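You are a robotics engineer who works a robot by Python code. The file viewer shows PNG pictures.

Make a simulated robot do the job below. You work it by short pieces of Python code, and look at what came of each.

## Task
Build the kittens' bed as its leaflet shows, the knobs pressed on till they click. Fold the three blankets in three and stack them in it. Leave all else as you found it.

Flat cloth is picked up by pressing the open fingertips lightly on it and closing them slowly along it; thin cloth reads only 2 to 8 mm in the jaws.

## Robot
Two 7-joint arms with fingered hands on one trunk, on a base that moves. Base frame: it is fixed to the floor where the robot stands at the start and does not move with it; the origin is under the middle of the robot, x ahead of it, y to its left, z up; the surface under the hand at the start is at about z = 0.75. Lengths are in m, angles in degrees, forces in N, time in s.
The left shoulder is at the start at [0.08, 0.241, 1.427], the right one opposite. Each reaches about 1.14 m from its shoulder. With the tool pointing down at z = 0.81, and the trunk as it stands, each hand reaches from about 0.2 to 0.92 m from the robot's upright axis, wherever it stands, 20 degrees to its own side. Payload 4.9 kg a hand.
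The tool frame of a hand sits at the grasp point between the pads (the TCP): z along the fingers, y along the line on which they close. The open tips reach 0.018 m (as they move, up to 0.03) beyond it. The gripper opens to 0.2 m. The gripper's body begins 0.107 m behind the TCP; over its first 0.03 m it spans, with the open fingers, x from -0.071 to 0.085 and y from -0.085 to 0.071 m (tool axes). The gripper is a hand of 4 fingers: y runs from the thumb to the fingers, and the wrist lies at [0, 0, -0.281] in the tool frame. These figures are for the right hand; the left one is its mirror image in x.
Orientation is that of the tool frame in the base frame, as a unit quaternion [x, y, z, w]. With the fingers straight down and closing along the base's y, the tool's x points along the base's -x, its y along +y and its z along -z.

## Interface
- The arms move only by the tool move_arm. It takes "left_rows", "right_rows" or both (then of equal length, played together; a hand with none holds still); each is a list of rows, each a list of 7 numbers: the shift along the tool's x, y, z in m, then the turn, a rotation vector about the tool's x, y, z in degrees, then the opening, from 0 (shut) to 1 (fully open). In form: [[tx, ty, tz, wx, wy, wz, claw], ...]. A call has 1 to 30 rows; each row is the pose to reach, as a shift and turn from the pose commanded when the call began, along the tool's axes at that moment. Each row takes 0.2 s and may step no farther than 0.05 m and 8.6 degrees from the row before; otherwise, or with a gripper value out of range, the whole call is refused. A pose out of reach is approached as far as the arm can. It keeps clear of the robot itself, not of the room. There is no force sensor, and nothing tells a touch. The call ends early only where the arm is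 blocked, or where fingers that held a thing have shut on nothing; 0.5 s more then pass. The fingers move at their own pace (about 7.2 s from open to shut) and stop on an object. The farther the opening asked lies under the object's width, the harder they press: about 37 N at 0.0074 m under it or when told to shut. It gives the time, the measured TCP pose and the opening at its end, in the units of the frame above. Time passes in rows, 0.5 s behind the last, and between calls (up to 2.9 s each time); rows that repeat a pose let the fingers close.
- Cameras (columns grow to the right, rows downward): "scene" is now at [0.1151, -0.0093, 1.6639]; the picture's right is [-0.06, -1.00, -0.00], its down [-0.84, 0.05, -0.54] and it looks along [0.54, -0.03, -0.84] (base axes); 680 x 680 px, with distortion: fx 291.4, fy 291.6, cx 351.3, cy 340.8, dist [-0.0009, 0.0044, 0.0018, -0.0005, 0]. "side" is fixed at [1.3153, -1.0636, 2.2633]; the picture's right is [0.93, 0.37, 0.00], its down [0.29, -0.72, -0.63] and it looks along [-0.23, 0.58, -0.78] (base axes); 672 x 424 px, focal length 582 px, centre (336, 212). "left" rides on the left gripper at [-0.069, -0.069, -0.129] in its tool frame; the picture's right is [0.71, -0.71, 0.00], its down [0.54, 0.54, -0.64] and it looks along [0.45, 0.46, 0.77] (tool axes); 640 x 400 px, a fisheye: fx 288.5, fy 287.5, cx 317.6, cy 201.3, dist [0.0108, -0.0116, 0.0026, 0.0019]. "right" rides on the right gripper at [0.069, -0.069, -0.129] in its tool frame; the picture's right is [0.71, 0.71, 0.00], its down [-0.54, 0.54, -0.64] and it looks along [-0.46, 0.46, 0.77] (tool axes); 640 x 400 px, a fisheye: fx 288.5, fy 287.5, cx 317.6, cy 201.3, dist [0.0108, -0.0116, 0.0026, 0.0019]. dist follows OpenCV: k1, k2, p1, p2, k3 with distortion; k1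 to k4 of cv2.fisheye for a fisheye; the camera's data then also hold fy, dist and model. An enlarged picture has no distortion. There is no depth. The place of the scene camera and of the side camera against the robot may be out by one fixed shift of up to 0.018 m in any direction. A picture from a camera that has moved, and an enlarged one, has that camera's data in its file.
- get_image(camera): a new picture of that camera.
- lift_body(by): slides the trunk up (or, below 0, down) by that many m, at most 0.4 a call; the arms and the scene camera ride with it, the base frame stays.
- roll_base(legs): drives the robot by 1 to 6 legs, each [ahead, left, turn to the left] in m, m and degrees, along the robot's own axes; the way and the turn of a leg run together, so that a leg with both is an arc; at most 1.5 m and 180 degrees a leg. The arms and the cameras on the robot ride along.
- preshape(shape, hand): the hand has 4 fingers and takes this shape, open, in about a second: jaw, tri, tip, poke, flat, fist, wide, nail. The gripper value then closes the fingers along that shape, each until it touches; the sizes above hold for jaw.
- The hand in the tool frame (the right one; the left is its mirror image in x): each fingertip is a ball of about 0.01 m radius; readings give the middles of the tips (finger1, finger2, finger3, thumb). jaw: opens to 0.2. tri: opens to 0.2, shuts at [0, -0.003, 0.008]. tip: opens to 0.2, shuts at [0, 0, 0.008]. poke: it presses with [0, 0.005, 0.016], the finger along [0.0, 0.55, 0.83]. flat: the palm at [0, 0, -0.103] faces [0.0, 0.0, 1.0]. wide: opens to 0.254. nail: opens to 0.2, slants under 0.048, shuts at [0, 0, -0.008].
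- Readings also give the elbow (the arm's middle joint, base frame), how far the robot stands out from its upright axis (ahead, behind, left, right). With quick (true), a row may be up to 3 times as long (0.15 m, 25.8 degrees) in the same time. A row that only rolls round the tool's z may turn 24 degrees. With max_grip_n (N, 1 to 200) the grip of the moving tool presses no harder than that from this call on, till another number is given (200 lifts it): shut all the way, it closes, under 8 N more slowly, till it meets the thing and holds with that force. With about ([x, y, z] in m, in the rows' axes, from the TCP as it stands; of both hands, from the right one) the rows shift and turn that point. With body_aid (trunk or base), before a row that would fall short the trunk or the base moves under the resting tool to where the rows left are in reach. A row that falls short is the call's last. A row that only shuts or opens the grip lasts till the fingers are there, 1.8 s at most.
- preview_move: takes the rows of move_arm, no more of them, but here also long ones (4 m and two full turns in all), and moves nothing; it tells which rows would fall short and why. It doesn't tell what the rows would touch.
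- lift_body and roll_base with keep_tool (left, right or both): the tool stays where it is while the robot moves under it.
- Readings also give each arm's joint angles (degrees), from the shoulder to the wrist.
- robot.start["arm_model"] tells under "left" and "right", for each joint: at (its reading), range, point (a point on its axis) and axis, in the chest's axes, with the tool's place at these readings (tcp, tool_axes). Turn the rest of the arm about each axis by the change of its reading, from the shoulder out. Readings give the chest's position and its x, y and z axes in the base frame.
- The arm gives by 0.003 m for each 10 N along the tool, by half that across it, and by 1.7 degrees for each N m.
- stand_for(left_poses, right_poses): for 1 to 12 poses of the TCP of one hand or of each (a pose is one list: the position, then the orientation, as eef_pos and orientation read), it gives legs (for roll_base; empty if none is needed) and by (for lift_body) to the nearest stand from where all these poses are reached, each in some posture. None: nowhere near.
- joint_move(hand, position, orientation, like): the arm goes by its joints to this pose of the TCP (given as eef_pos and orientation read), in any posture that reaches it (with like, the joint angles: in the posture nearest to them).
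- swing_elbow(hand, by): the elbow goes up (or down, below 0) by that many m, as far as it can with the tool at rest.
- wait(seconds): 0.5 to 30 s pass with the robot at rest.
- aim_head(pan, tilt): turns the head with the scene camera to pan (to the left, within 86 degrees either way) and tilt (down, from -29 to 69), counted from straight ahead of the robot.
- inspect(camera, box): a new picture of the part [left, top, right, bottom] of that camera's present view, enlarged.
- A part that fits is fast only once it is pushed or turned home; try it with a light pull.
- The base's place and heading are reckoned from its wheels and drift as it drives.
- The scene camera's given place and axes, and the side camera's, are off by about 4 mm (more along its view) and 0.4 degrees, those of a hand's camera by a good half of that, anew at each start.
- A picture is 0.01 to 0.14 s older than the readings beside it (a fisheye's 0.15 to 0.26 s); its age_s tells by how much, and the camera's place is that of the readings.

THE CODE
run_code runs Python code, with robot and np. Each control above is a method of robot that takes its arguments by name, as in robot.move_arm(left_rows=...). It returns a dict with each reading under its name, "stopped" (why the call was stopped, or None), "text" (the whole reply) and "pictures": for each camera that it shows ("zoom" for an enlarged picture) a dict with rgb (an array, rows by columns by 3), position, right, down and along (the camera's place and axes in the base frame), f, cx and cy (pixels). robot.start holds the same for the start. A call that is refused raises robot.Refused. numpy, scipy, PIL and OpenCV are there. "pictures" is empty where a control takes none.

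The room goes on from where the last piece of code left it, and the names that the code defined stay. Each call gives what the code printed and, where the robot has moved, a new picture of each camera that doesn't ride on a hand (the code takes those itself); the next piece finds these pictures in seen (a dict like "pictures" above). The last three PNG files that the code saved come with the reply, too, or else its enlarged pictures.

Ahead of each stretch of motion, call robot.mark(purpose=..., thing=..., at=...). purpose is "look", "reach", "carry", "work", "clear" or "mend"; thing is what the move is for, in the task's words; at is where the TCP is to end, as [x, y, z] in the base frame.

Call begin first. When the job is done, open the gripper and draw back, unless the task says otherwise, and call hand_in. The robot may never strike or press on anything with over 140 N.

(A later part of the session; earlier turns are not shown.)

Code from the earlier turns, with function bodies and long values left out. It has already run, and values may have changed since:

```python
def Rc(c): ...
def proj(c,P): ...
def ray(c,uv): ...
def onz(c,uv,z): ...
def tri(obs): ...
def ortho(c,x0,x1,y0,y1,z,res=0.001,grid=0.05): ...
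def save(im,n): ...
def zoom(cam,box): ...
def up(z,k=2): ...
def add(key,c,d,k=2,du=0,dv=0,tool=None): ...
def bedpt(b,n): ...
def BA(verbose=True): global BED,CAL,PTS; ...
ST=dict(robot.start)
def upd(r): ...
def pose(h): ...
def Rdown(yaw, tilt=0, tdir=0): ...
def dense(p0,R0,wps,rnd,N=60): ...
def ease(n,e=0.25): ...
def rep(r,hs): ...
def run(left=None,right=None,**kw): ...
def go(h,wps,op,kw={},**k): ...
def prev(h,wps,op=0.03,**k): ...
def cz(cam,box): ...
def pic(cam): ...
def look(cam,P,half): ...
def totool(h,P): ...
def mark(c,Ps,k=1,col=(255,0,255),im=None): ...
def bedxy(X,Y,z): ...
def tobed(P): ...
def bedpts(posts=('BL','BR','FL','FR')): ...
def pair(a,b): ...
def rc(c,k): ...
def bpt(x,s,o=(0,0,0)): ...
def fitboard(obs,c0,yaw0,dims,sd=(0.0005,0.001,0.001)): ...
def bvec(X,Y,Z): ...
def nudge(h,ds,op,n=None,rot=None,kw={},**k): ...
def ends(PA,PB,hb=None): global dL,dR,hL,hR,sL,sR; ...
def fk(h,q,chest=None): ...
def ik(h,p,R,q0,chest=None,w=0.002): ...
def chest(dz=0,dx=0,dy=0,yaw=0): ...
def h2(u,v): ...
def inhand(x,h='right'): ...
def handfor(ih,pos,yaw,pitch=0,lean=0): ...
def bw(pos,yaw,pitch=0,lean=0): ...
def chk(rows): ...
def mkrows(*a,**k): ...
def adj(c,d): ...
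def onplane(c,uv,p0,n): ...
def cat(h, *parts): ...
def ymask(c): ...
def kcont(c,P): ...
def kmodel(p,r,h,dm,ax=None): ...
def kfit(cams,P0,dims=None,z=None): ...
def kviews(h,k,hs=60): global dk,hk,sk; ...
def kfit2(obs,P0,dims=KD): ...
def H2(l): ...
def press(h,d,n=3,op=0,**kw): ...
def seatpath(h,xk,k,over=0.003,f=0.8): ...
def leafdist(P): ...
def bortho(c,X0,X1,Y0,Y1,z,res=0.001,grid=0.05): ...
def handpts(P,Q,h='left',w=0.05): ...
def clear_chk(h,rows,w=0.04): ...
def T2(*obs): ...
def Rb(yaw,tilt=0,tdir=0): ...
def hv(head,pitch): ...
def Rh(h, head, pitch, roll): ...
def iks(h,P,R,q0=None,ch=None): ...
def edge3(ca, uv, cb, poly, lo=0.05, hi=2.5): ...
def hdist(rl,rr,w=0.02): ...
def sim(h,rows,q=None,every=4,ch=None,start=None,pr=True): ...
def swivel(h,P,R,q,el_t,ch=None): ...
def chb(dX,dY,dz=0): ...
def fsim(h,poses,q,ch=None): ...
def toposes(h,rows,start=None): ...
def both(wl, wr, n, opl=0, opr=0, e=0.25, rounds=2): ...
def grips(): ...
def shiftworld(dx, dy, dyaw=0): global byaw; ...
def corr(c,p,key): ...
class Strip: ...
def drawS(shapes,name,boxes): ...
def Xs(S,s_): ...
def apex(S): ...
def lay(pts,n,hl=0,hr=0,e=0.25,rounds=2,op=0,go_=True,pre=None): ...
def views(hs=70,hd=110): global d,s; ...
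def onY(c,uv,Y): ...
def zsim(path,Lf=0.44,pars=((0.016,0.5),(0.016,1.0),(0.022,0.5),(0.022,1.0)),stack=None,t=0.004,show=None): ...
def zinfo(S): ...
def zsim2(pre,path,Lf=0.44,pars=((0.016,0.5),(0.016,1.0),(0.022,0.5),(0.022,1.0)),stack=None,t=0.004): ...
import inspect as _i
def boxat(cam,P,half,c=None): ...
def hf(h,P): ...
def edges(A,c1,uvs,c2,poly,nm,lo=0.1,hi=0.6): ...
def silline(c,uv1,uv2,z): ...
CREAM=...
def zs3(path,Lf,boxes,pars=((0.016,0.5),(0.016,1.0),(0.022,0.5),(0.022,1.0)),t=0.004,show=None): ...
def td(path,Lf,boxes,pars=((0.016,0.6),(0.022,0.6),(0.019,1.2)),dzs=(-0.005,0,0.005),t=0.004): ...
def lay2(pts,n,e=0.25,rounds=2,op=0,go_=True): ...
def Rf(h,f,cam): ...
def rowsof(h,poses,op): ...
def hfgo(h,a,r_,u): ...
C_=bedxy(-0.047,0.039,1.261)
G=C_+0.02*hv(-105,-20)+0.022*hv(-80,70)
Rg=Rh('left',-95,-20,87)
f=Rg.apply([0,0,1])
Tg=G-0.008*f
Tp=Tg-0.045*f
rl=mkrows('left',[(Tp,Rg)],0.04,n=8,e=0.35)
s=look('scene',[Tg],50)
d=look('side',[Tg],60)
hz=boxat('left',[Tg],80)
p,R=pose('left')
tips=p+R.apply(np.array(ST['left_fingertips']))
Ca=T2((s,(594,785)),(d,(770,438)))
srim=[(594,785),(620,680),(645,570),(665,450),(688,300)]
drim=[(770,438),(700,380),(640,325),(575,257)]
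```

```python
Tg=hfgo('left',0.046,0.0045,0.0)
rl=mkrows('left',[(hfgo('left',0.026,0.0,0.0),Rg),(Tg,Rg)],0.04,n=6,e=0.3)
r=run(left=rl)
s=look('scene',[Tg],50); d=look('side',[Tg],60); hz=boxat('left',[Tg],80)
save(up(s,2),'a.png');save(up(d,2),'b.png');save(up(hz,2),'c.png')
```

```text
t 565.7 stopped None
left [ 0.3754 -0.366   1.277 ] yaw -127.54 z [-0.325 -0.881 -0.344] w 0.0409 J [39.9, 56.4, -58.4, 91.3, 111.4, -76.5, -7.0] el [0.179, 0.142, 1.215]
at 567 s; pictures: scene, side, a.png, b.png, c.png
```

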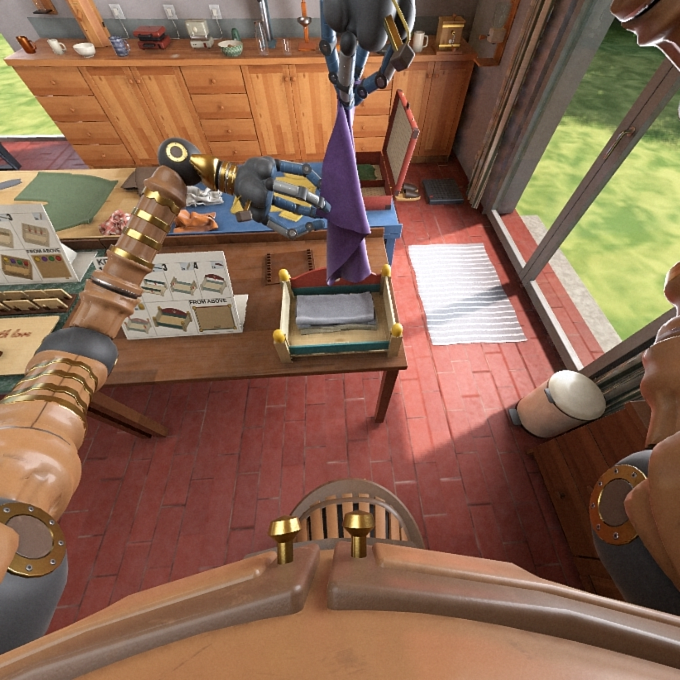

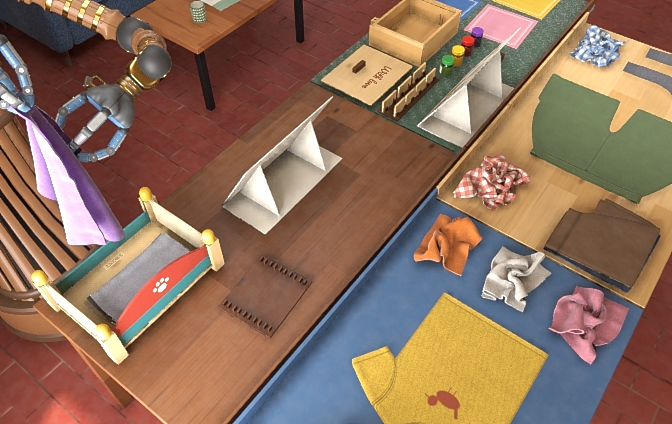

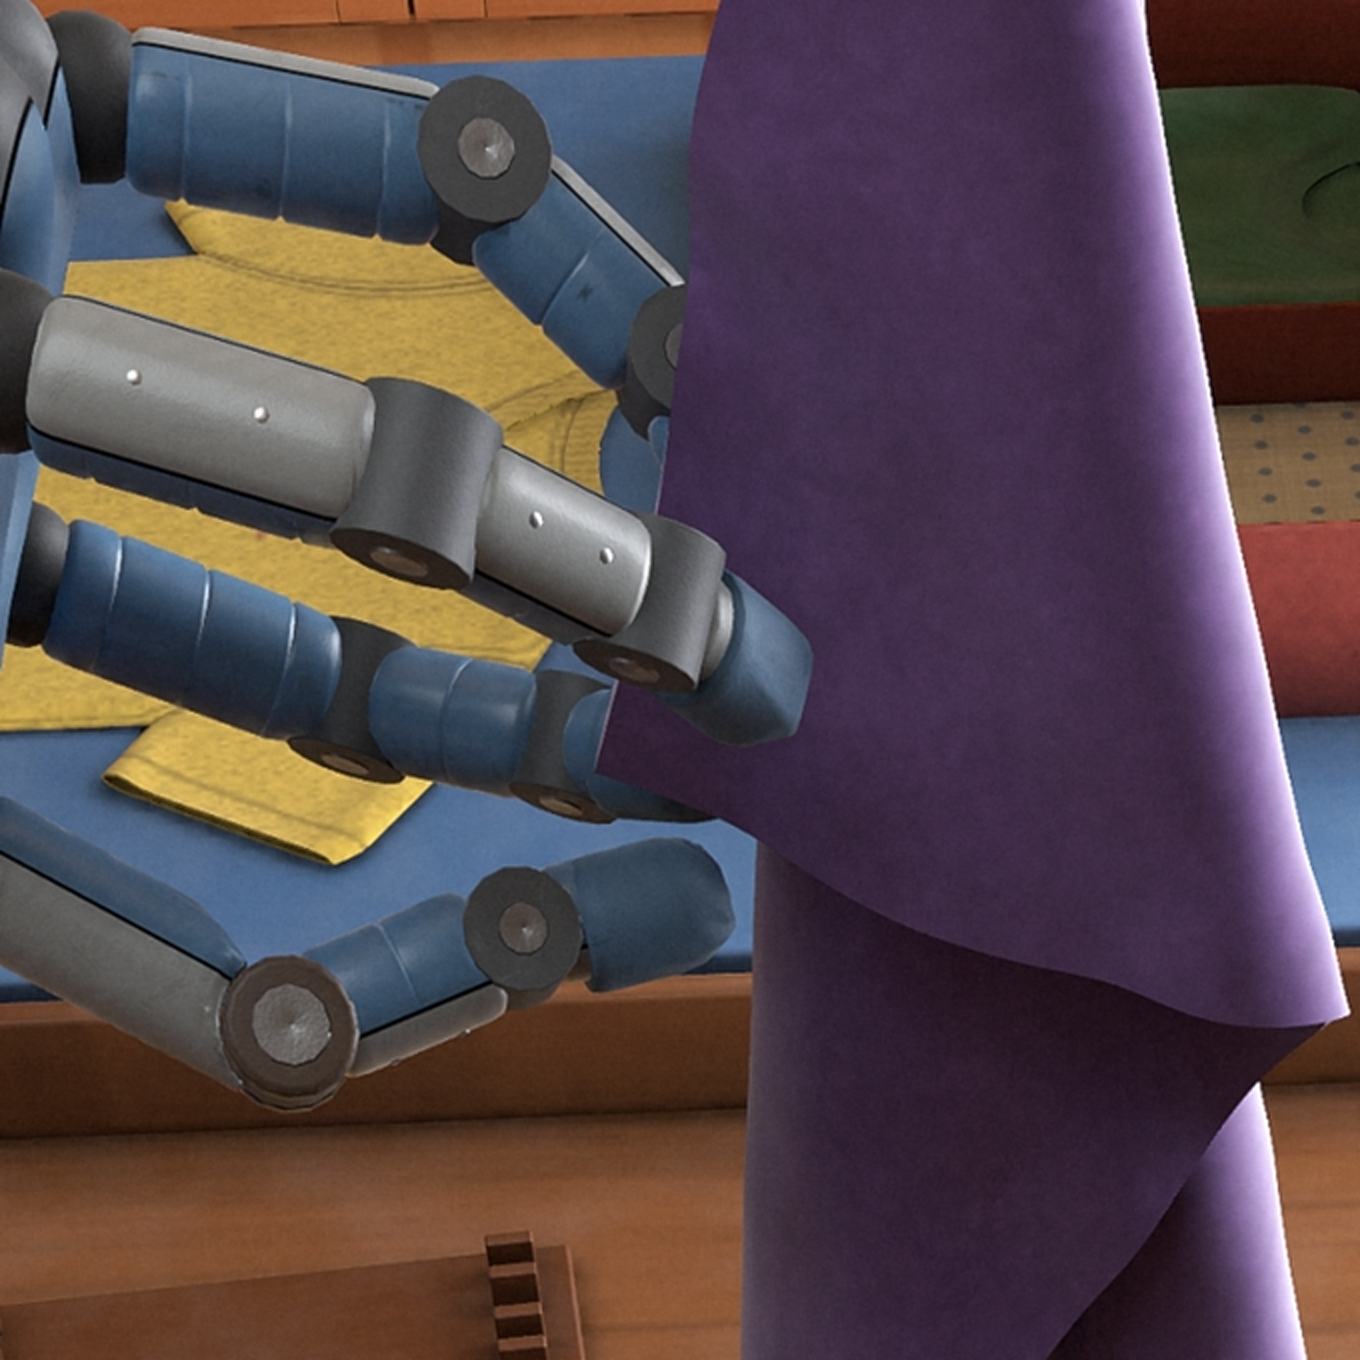

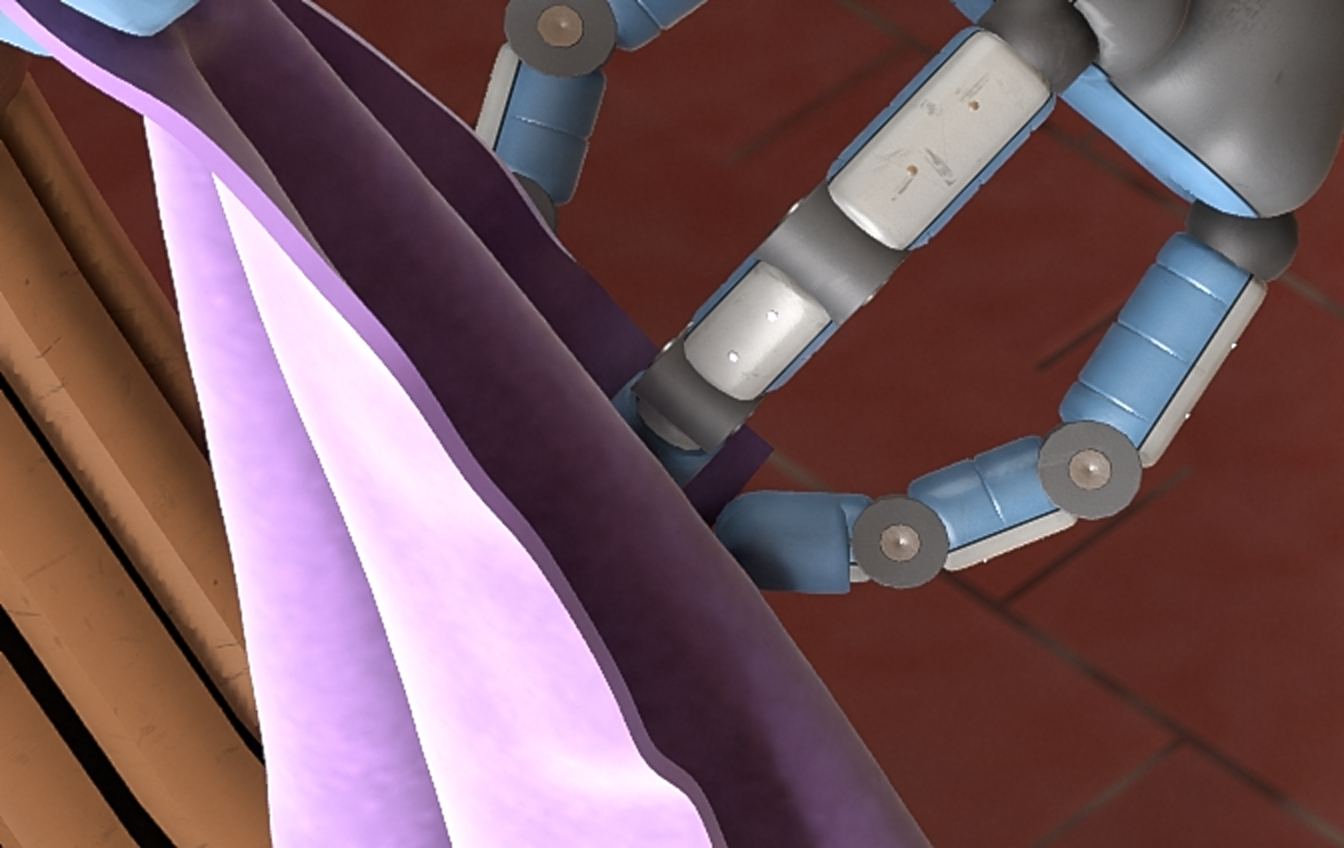

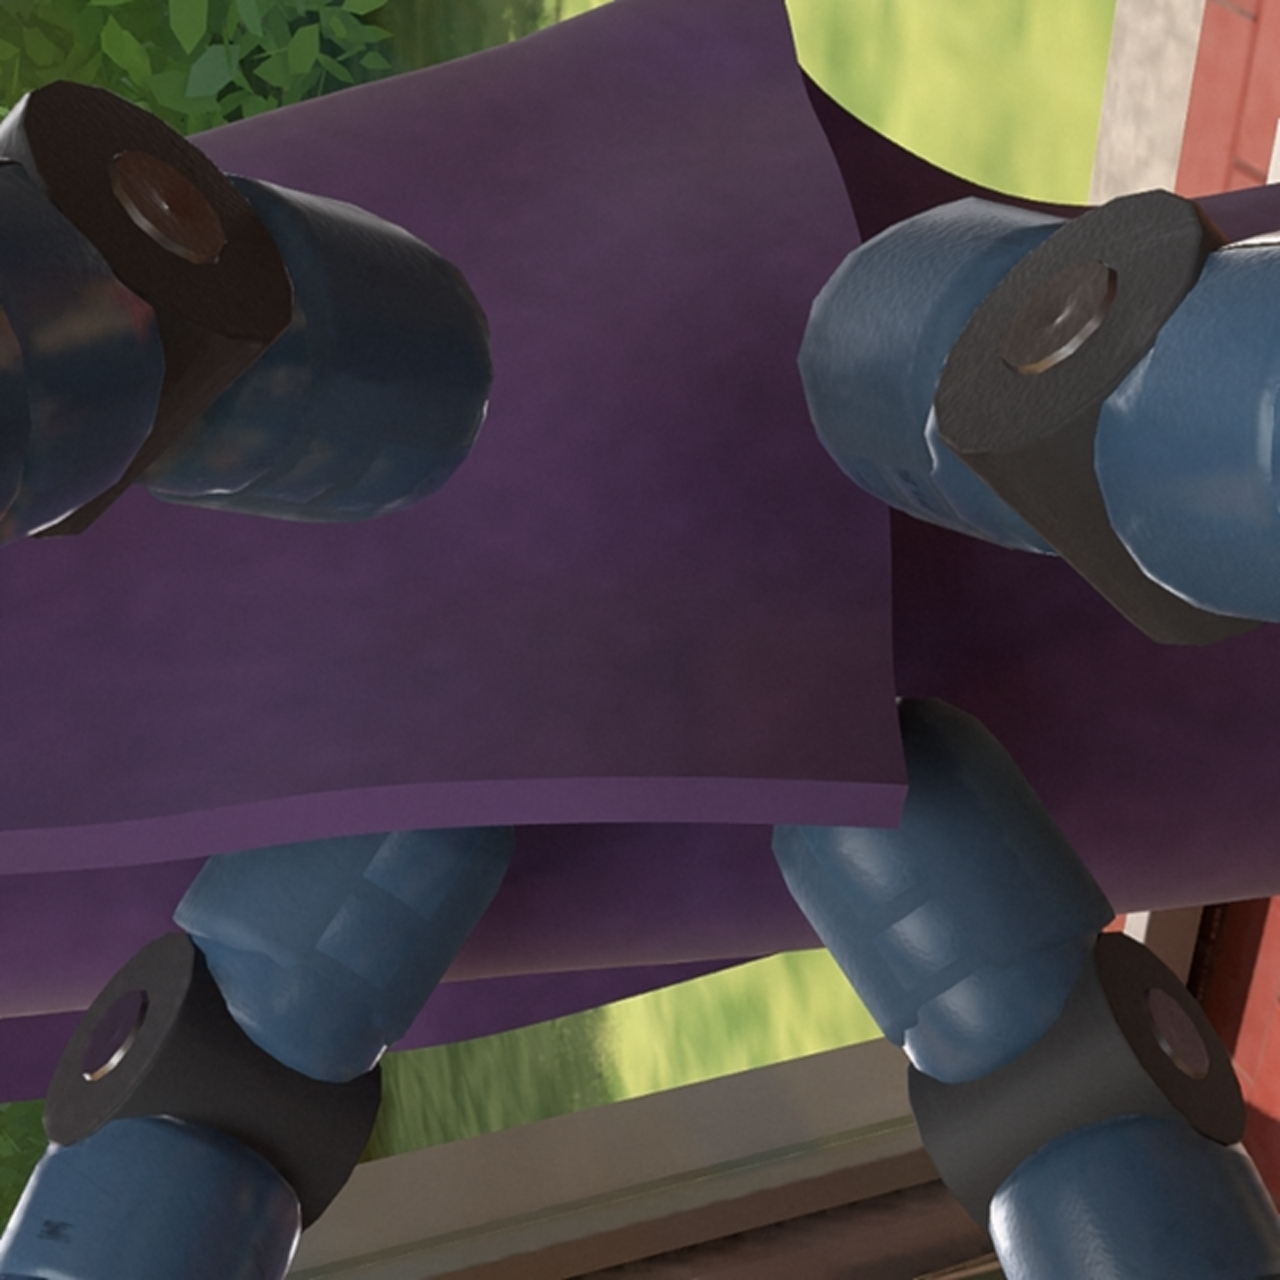

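```python
r=run(left=[[0,0,0,0,0,0,0]]*2,max_grip_n=20)
print(ST['left_fingertips'])
s=look('scene',[Tg],50); d=look('side',[Tg],60); hz=boxat('left',[Tg],80)
save(up(s,2),'a.png');save(up(d,2),'b.png');save(up(hz,2),'c.png')
wl=[(bedxy(-0.06,0.07,1.305),Rh('left',-70,-35,110)),(bedxy(-0.055,0.098,1.355),Rh('left',-30,-50,150)),(bedxy(-0.05,0.104,1.39),Rh('left',0,-55,180))]
wr=[(bedxy(-0.03,-0.075,1.445),Rh('right',12,-60,180)),(bedxy(-0.045,-0.096,1.41),Rh('right',4,-57,180)),(bedxy(-0.05,-0.104,1.39),Rh('right',0,-55,180))]
rl,rr=both(wl,wr,20,e=0.3,rounds=3)
```

```text
t 571.5 stopped None
left [ 0.3756 -0.3657  1.2771] yaw -127.54 z [-0.325 -0.881 -0.344] w 0.0 J [39.9, 56.4, -58.4, 91.3, 111.4, -76.5, -7.0] el [0.179, 0.142, 1.215]
[[-0.0136, -0.0019, 0.0096], [0.0024, 0.0107, 0.0117], [0.0152, 0.0029, 0.0113], [0.0002, -0.0092, 0.01]]
step 0.012 5.9
step 0.009 1.7
hands gap 0.044 tcp dist 0.197 0.216 0.208
left err 0.0 [ 49.  74. -65. 117.  77. -76.  17.] [ 38.  96. -71. 115.  70. -96.  28.]
right err 0.0 [ 38. 101. -70. 109.  79. -91.  18.] [ 40. 100. -73. 116.  72. -92.  30.]
at 571 s; pictures: scene, side, a.png, b.png, c.png
```

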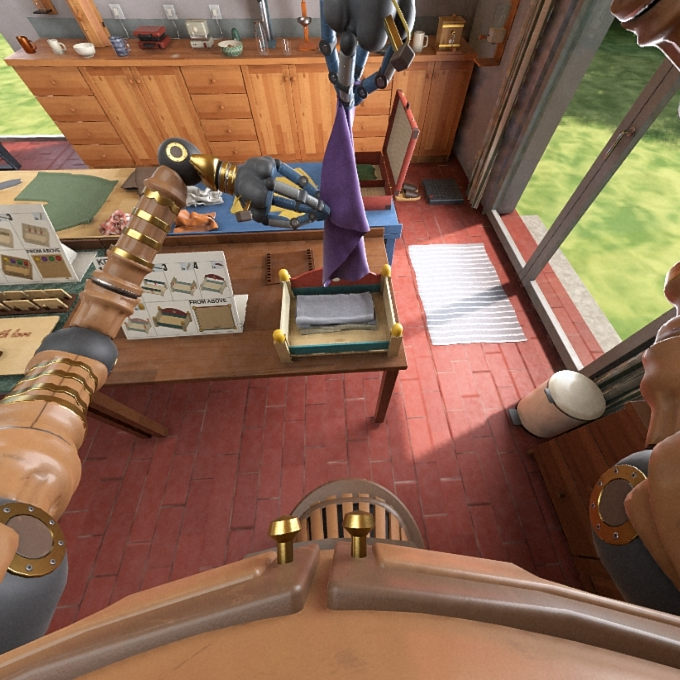

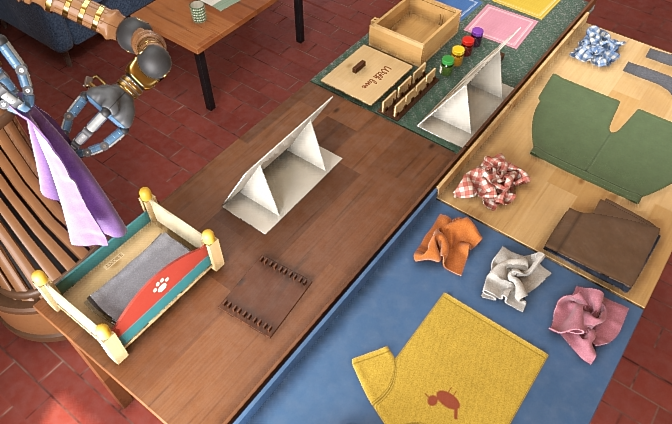

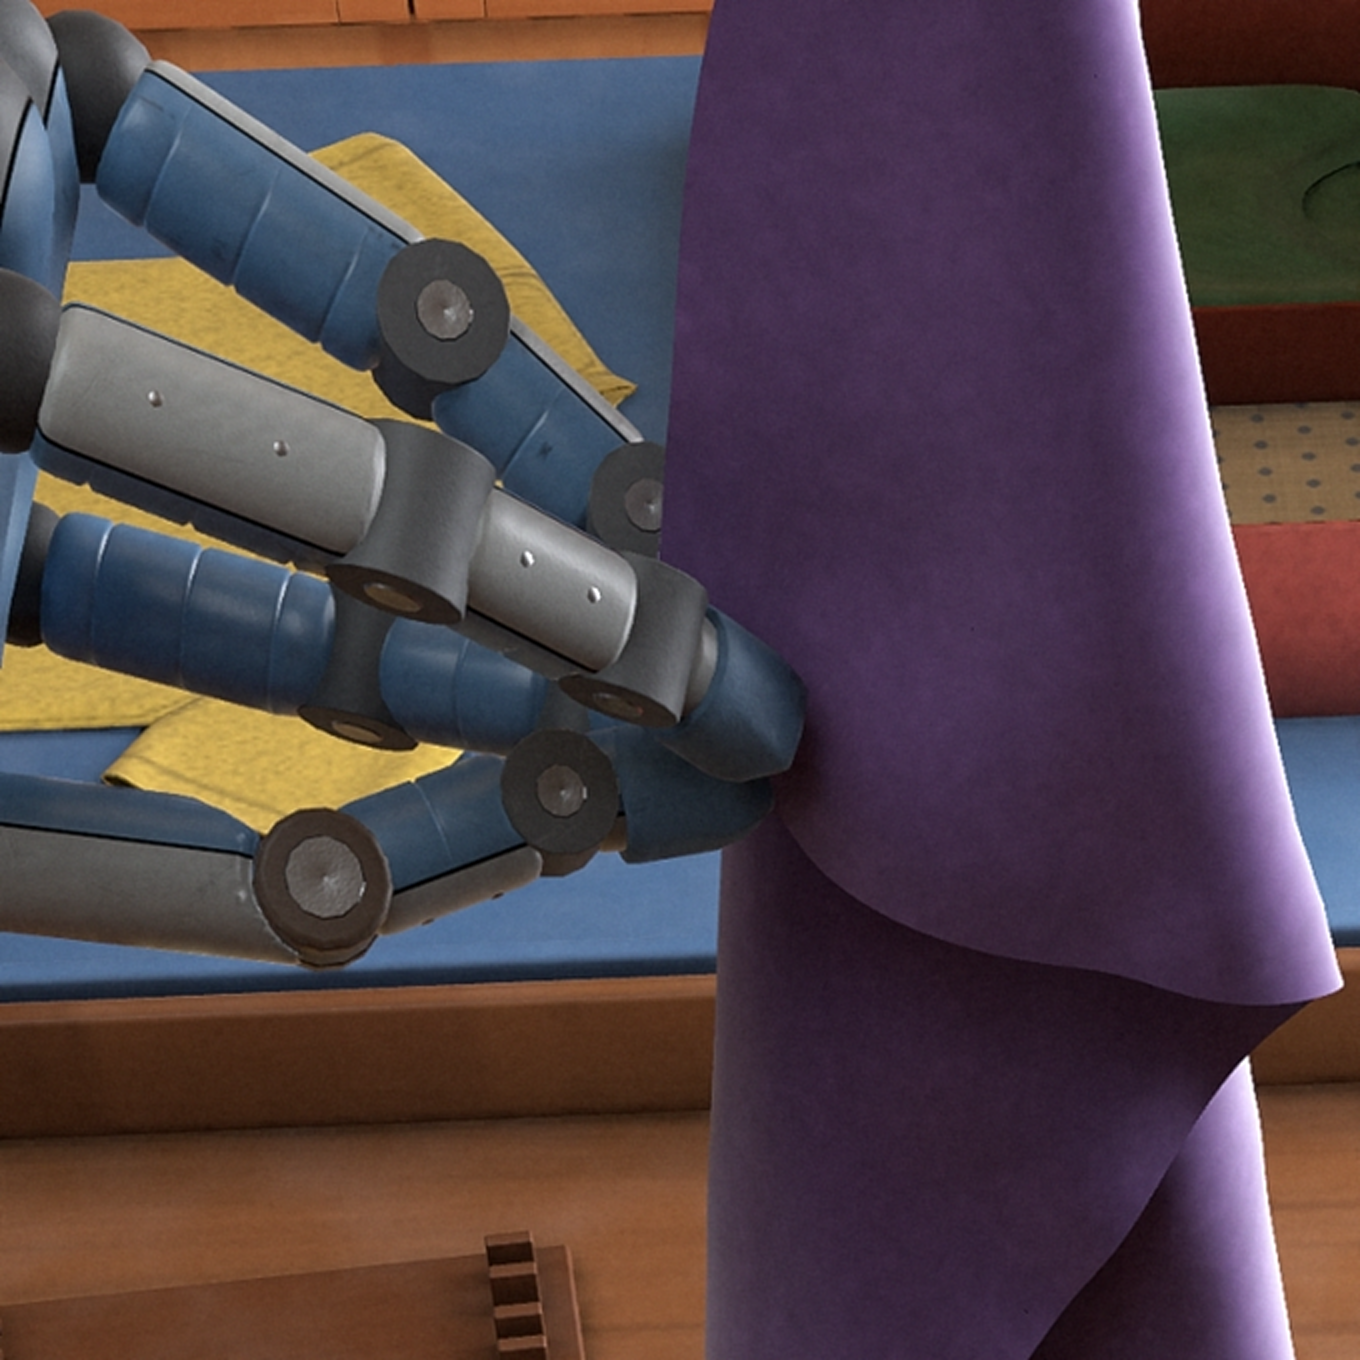

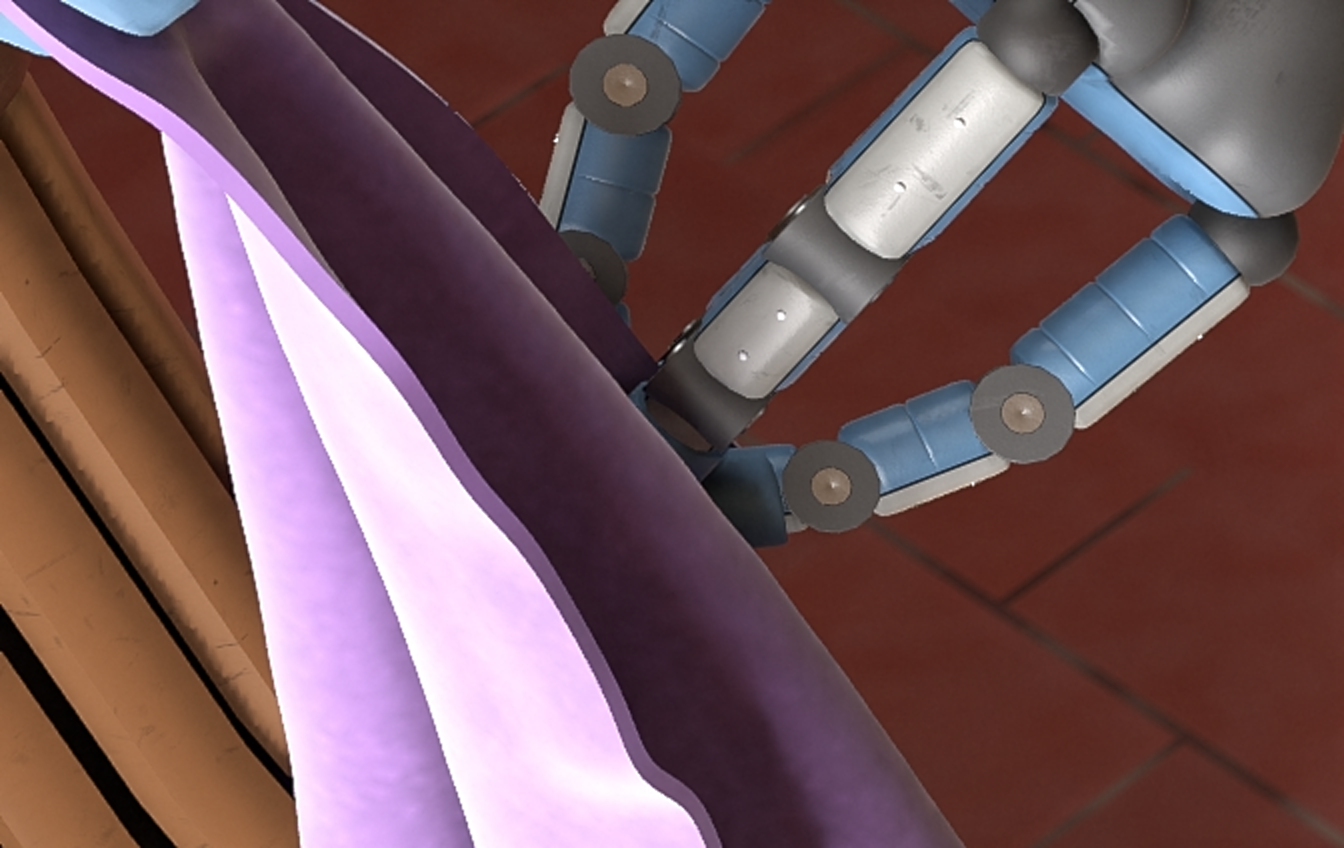

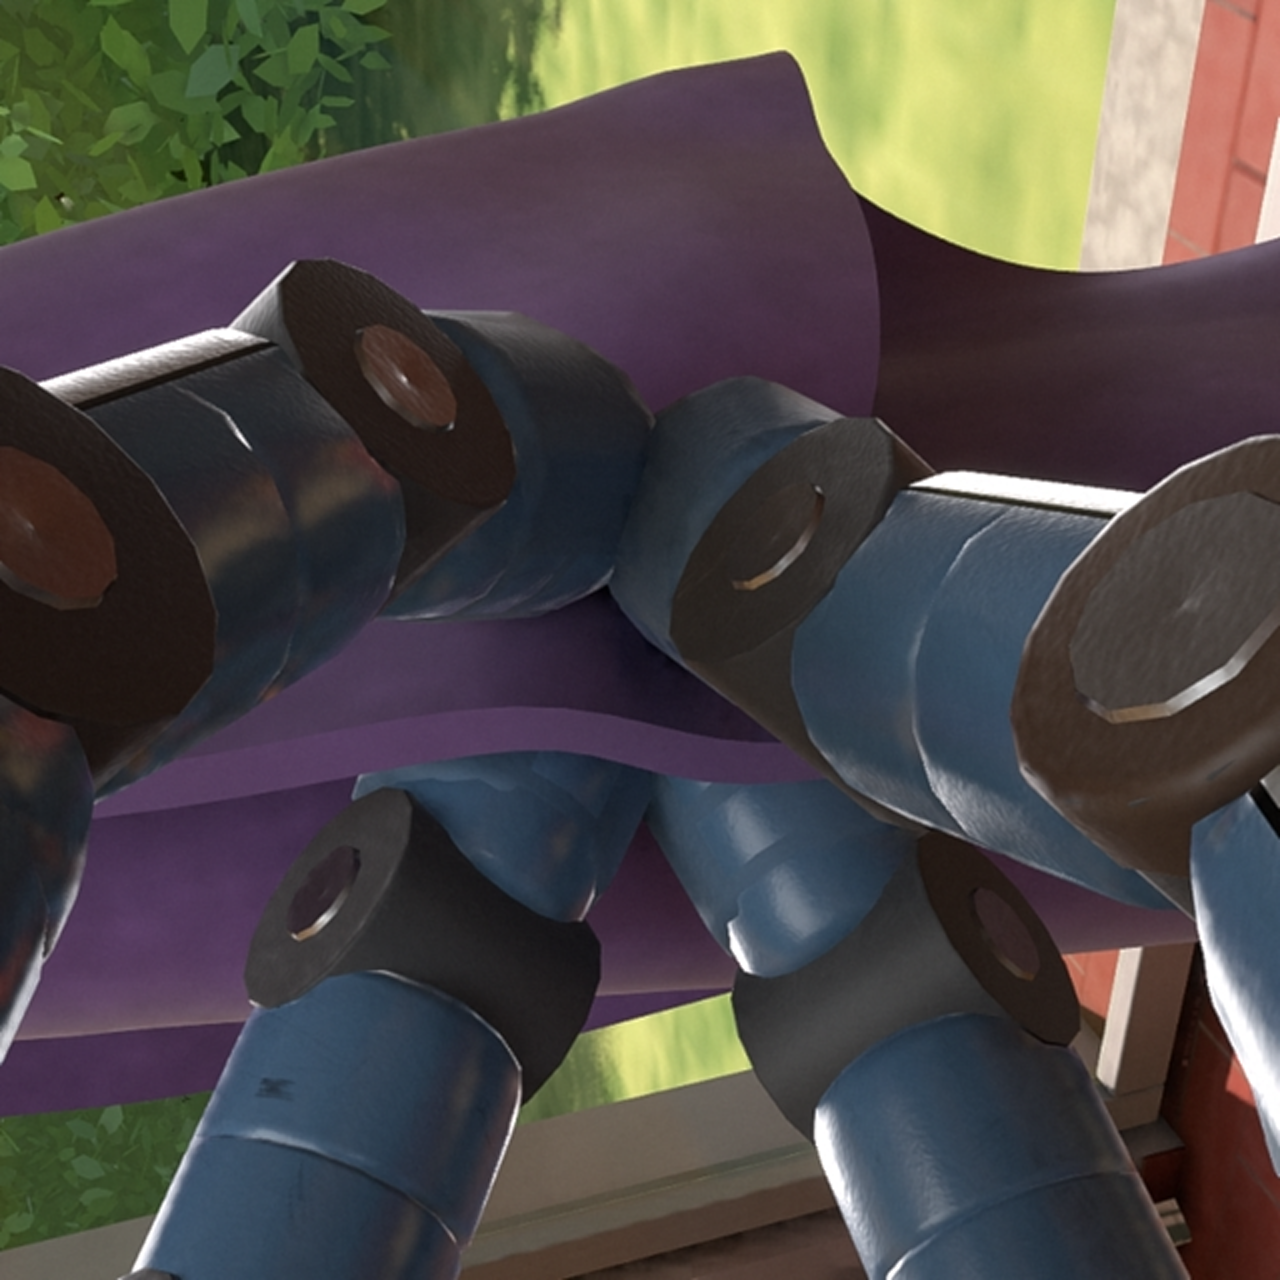

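```python
wl=[(bedxy(-0.065,0.072,1.30),Rh('left',-70,-35,110)),(bedxy(-0.068,0.103,1.34),Rh('left',-30,-50,150)),(bedxy(-0.07,0.1115,1.365),Rh('left',0,-55,180))]
wr=[(bedxy(-0.038,-0.073,1.44),Rh('right',12,-60,180)),(bedxy(-0.06,-0.091,1.395),Rh('right',4,-57,180)),(bedxy(-0.07,-0.0965,1.365),Rh('right',0,-55,180))]
rl,rr=both(wl,wr,22,e=0.35,rounds=3)
robot.mark(purpose='work',thing='purple blanket',at=list(map(float,wl[-1][0])))
r=run(left=rl,right=rr)
s=look('scene',[bedxy(-0.05,0.0,1.17)],110); d=look('side',[bedxy(-0.05,0.0,1.15)],150)
save(up(s,2),'a.png');save(up(d,2),'b.png');grips()
```

```text
step 0.011 5.7
step 0.009 1.6
hands gap 0.044 tcp dist 0.196 0.216 0.208
left err 0.0 [ 50.  72. -66. 119.  76. -76.  17.] [ 40.  94. -72. 120.  68. -97.  30.]
right err 0.0 [ 39. 101. -70. 111.  78. -91.  20.] [ 40.  99. -75. 120.  70. -92.  33.]
t 576.9 stopped None
left [ 0.3847 -0.274   1.3642] yaw -155.98 z [ 0.549 -0.157 -0.821] w 0.0 J [40.7, 93.1, -70.6, 120.8, 67.8, -97.5, 30.1] el [0.234, 0.17, 1.482]
right [ 0.3304 -0.4729  1.3647] yaw -54.75 z [ 0.551 -0.153 -0.82 ] w 0.0 J [39.7, 99.1, -74.8, 119.9, 70.7, -92.8, 34.2] el [-0.025, -0.788, 1.526]
at 579 s; pictures: scene, side, a.png, b.png, g.png
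```

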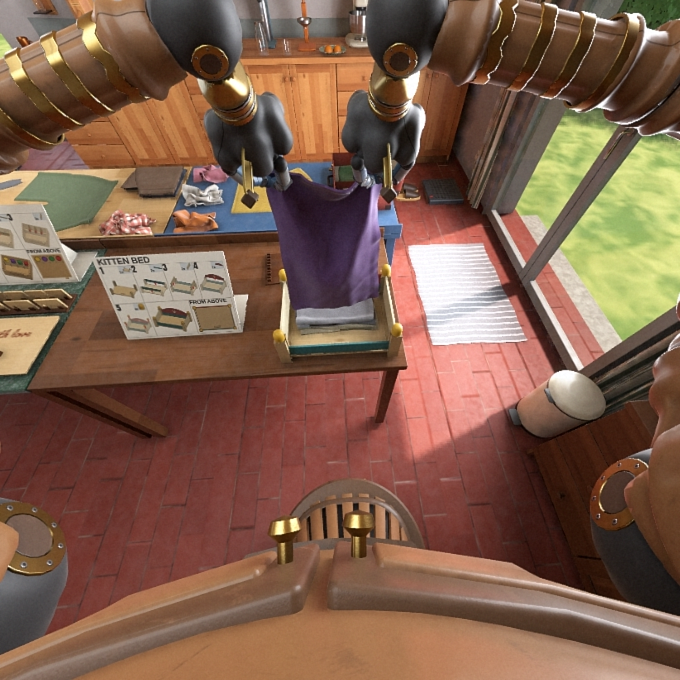

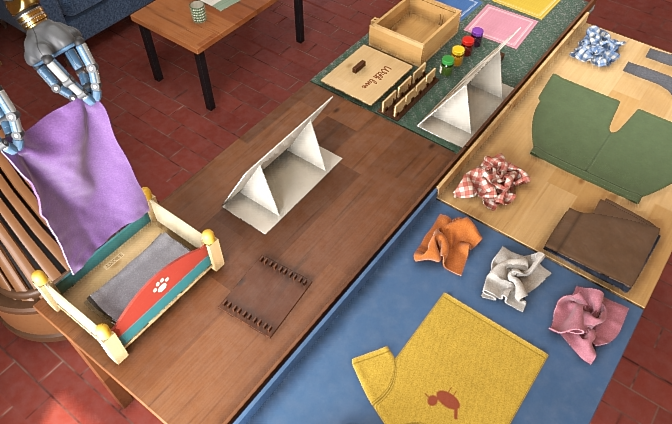

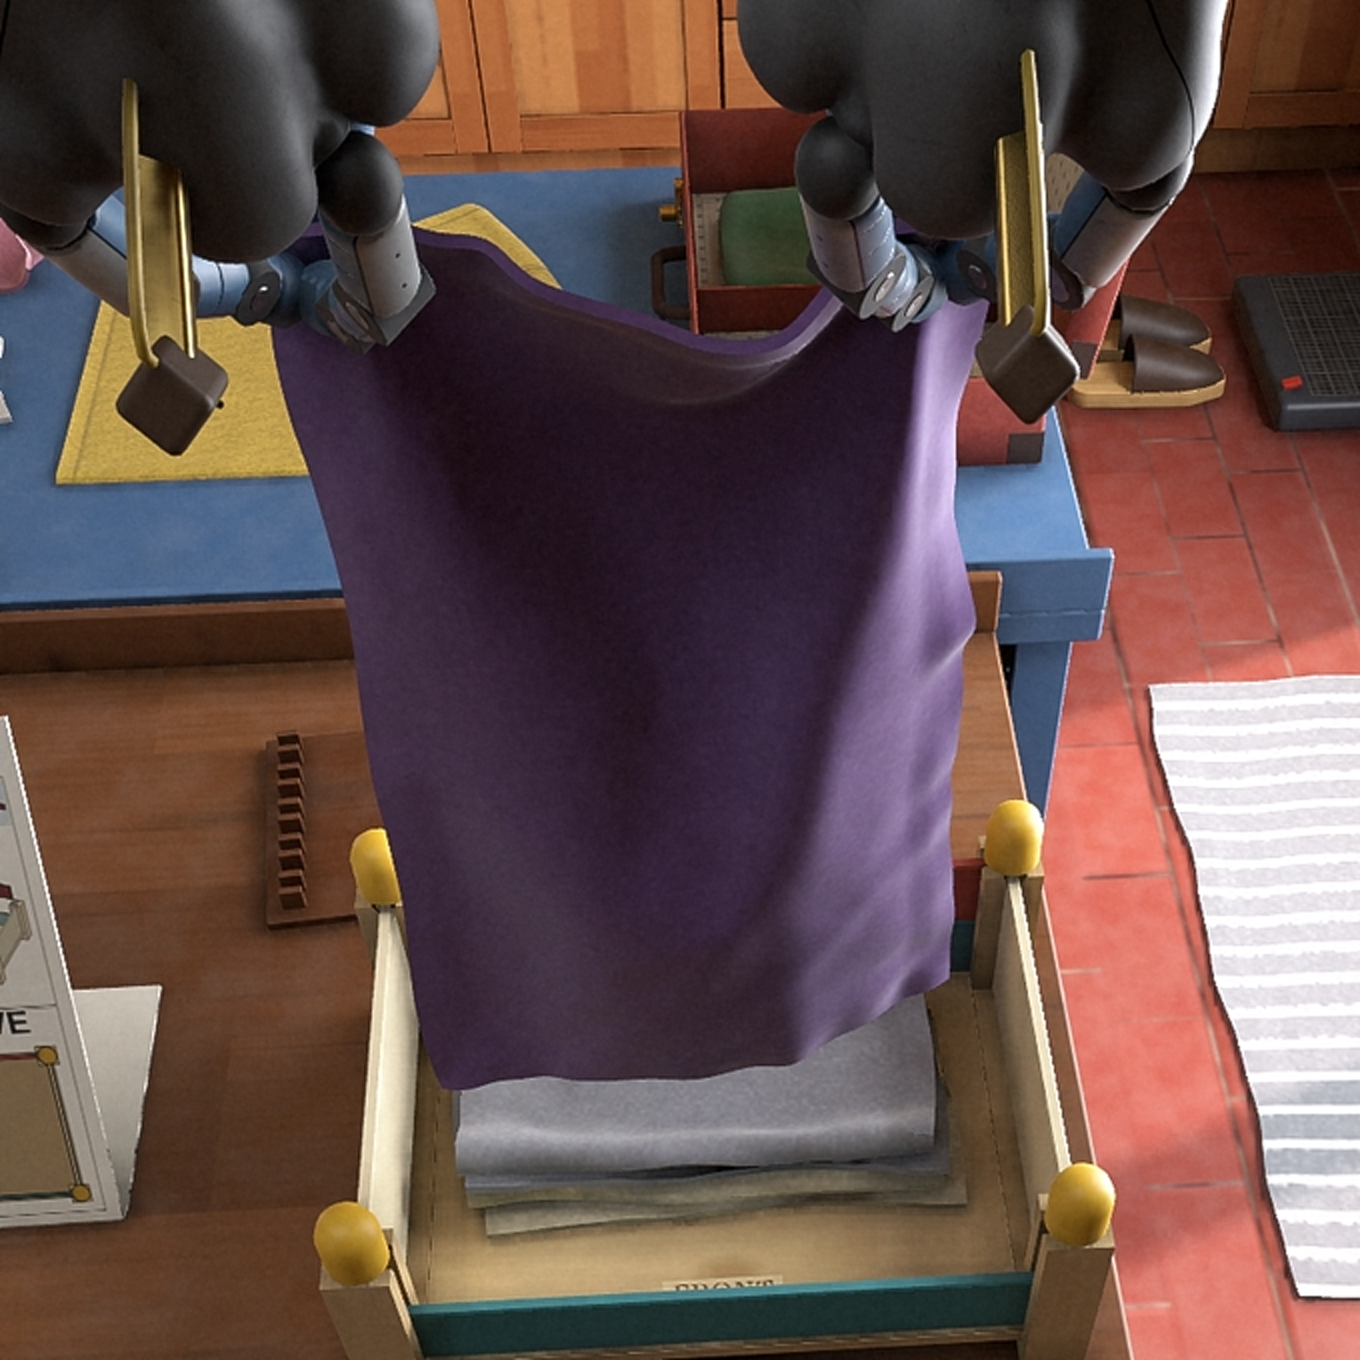

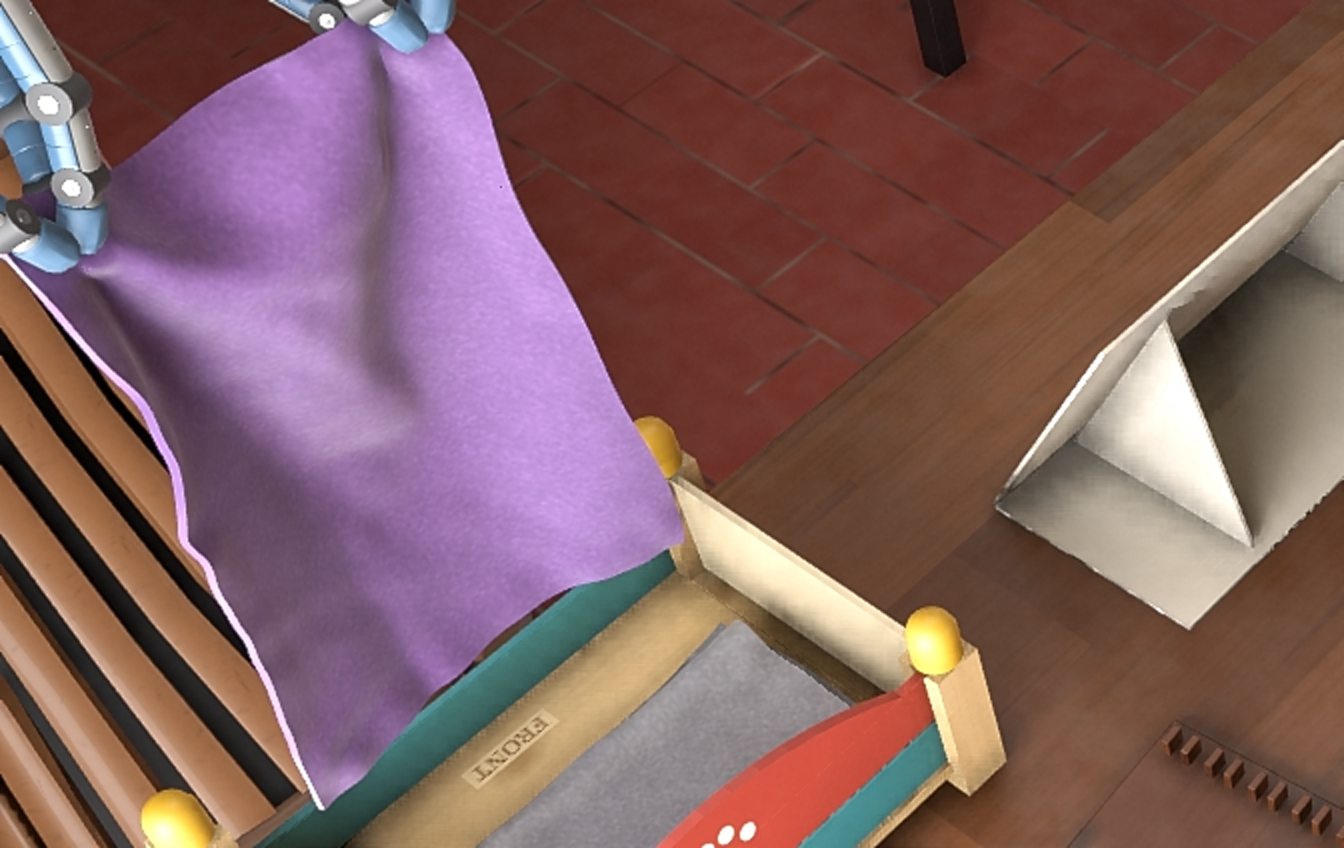

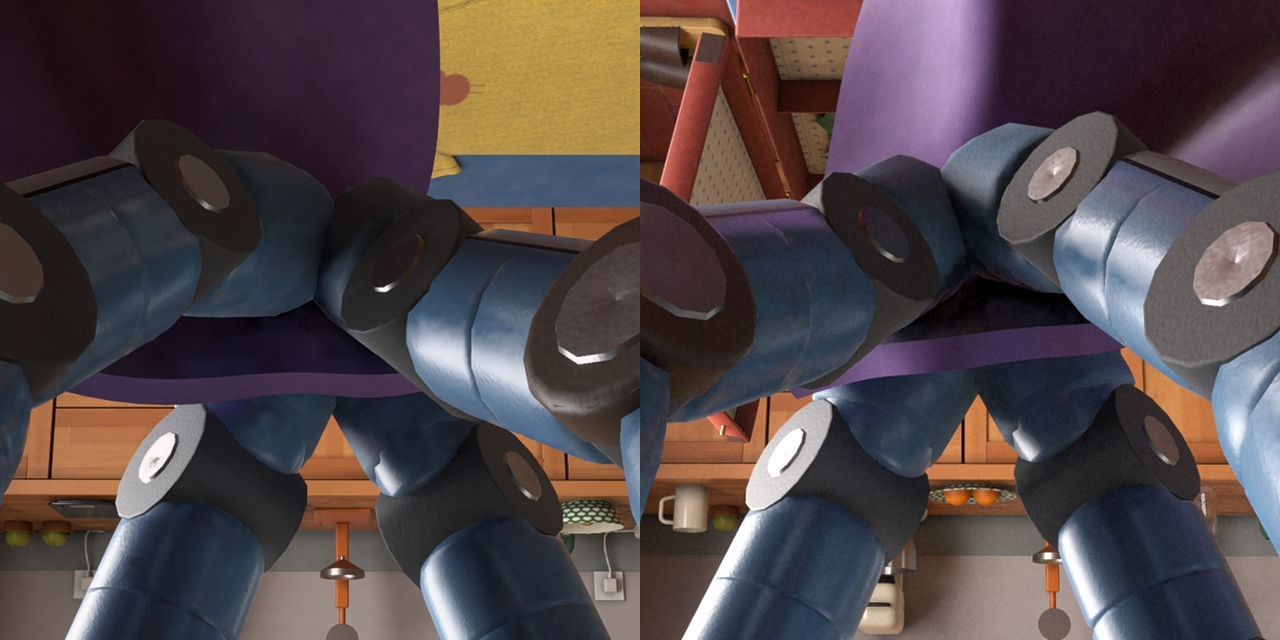

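```python
HL=T2((s,(444,1089)),(d,(683,542)));HR=T2((s,(948,980)),(d,(322,808)))
print(np.linalg.norm(HL-HR))
hem=[(683,542),(630,568),(575,588),(520,622),(470,665),(420,712),(370,765),(322,808)]
Hm=[edge3(s,uv,d,hem,0.6,1.3) for uv in[(510,1077),(600,1080),(700,1078),(795,1062),(870,1018)]]
Hs=np.array([HL]+Hm+[HR]);print('hem length',np.linalg.norm(np.diff(Hs,axis=0),axis=1).sum())
top=[(345,28),(300,50),(250,72),(200,103),(150,143),(113,172)]
Tm=[edge3(s,uv,d,top,0.5,0.9) for uv in[(470,238),(540,283),(620,310),(700,338),(760,342),(795,325)]]
pl,Rl=pose('left');pr,Rr=pose('right')
Ts=np.array([pl-0.012*Rl.apply([0,0,1])]+Tm+[pr-0.012*Rr.apply([0,0,1])]);print(tobed(Ts).round(3),'top length',np.linalg.norm(np.diff(Ts,axis=0),axis=1).sum())
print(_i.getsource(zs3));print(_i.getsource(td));print(CREAM);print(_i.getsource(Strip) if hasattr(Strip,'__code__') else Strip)
```

```text
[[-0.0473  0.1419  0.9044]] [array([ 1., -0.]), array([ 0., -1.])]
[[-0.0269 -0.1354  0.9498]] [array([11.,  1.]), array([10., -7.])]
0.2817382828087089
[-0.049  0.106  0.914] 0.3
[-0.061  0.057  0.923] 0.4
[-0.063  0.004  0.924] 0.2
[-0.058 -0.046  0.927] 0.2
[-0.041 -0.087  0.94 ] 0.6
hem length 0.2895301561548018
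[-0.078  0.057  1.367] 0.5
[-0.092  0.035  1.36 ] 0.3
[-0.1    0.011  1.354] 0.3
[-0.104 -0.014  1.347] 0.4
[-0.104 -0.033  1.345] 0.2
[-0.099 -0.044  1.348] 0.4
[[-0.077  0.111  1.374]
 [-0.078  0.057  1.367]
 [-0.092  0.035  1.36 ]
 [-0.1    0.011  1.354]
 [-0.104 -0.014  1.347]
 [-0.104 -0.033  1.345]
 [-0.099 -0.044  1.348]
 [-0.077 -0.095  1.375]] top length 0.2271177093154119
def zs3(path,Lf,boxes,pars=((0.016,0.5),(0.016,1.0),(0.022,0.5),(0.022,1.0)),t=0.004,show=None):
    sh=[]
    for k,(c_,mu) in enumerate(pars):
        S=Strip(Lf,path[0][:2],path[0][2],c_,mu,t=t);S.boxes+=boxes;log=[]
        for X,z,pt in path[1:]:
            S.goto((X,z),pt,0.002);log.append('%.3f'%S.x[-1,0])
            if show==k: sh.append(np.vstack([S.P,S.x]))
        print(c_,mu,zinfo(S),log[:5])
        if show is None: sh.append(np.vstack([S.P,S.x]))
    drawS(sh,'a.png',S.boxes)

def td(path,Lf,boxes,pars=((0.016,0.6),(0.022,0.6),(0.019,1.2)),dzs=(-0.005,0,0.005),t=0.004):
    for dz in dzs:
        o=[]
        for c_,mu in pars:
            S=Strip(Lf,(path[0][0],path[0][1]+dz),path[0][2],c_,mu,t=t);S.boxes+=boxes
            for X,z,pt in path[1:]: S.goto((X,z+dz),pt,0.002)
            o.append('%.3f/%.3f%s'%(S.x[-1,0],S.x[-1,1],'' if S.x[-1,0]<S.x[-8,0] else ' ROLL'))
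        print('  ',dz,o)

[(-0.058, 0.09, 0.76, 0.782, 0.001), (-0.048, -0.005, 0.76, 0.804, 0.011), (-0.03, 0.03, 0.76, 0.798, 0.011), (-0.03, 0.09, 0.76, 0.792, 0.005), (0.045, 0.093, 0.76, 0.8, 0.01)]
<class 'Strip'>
at 579 s; pictures: none, as the robot has not moved
```

```python
s=look('scene',[bedxy(-0.05,0.0,1.12)],75); d=look('side',[bedxy(-0.05,0.0,1.13)],160);hr=pic('right');hl=pic('left')
save(up(s,2),'a.png');save(up(d,2),'b.png');save(np.vstack([up(hl,2)[:500],up(hr,2)[:500]]),'c.png')
```

```text
at 580 s; pictures: a.png, b.png, c.png
```

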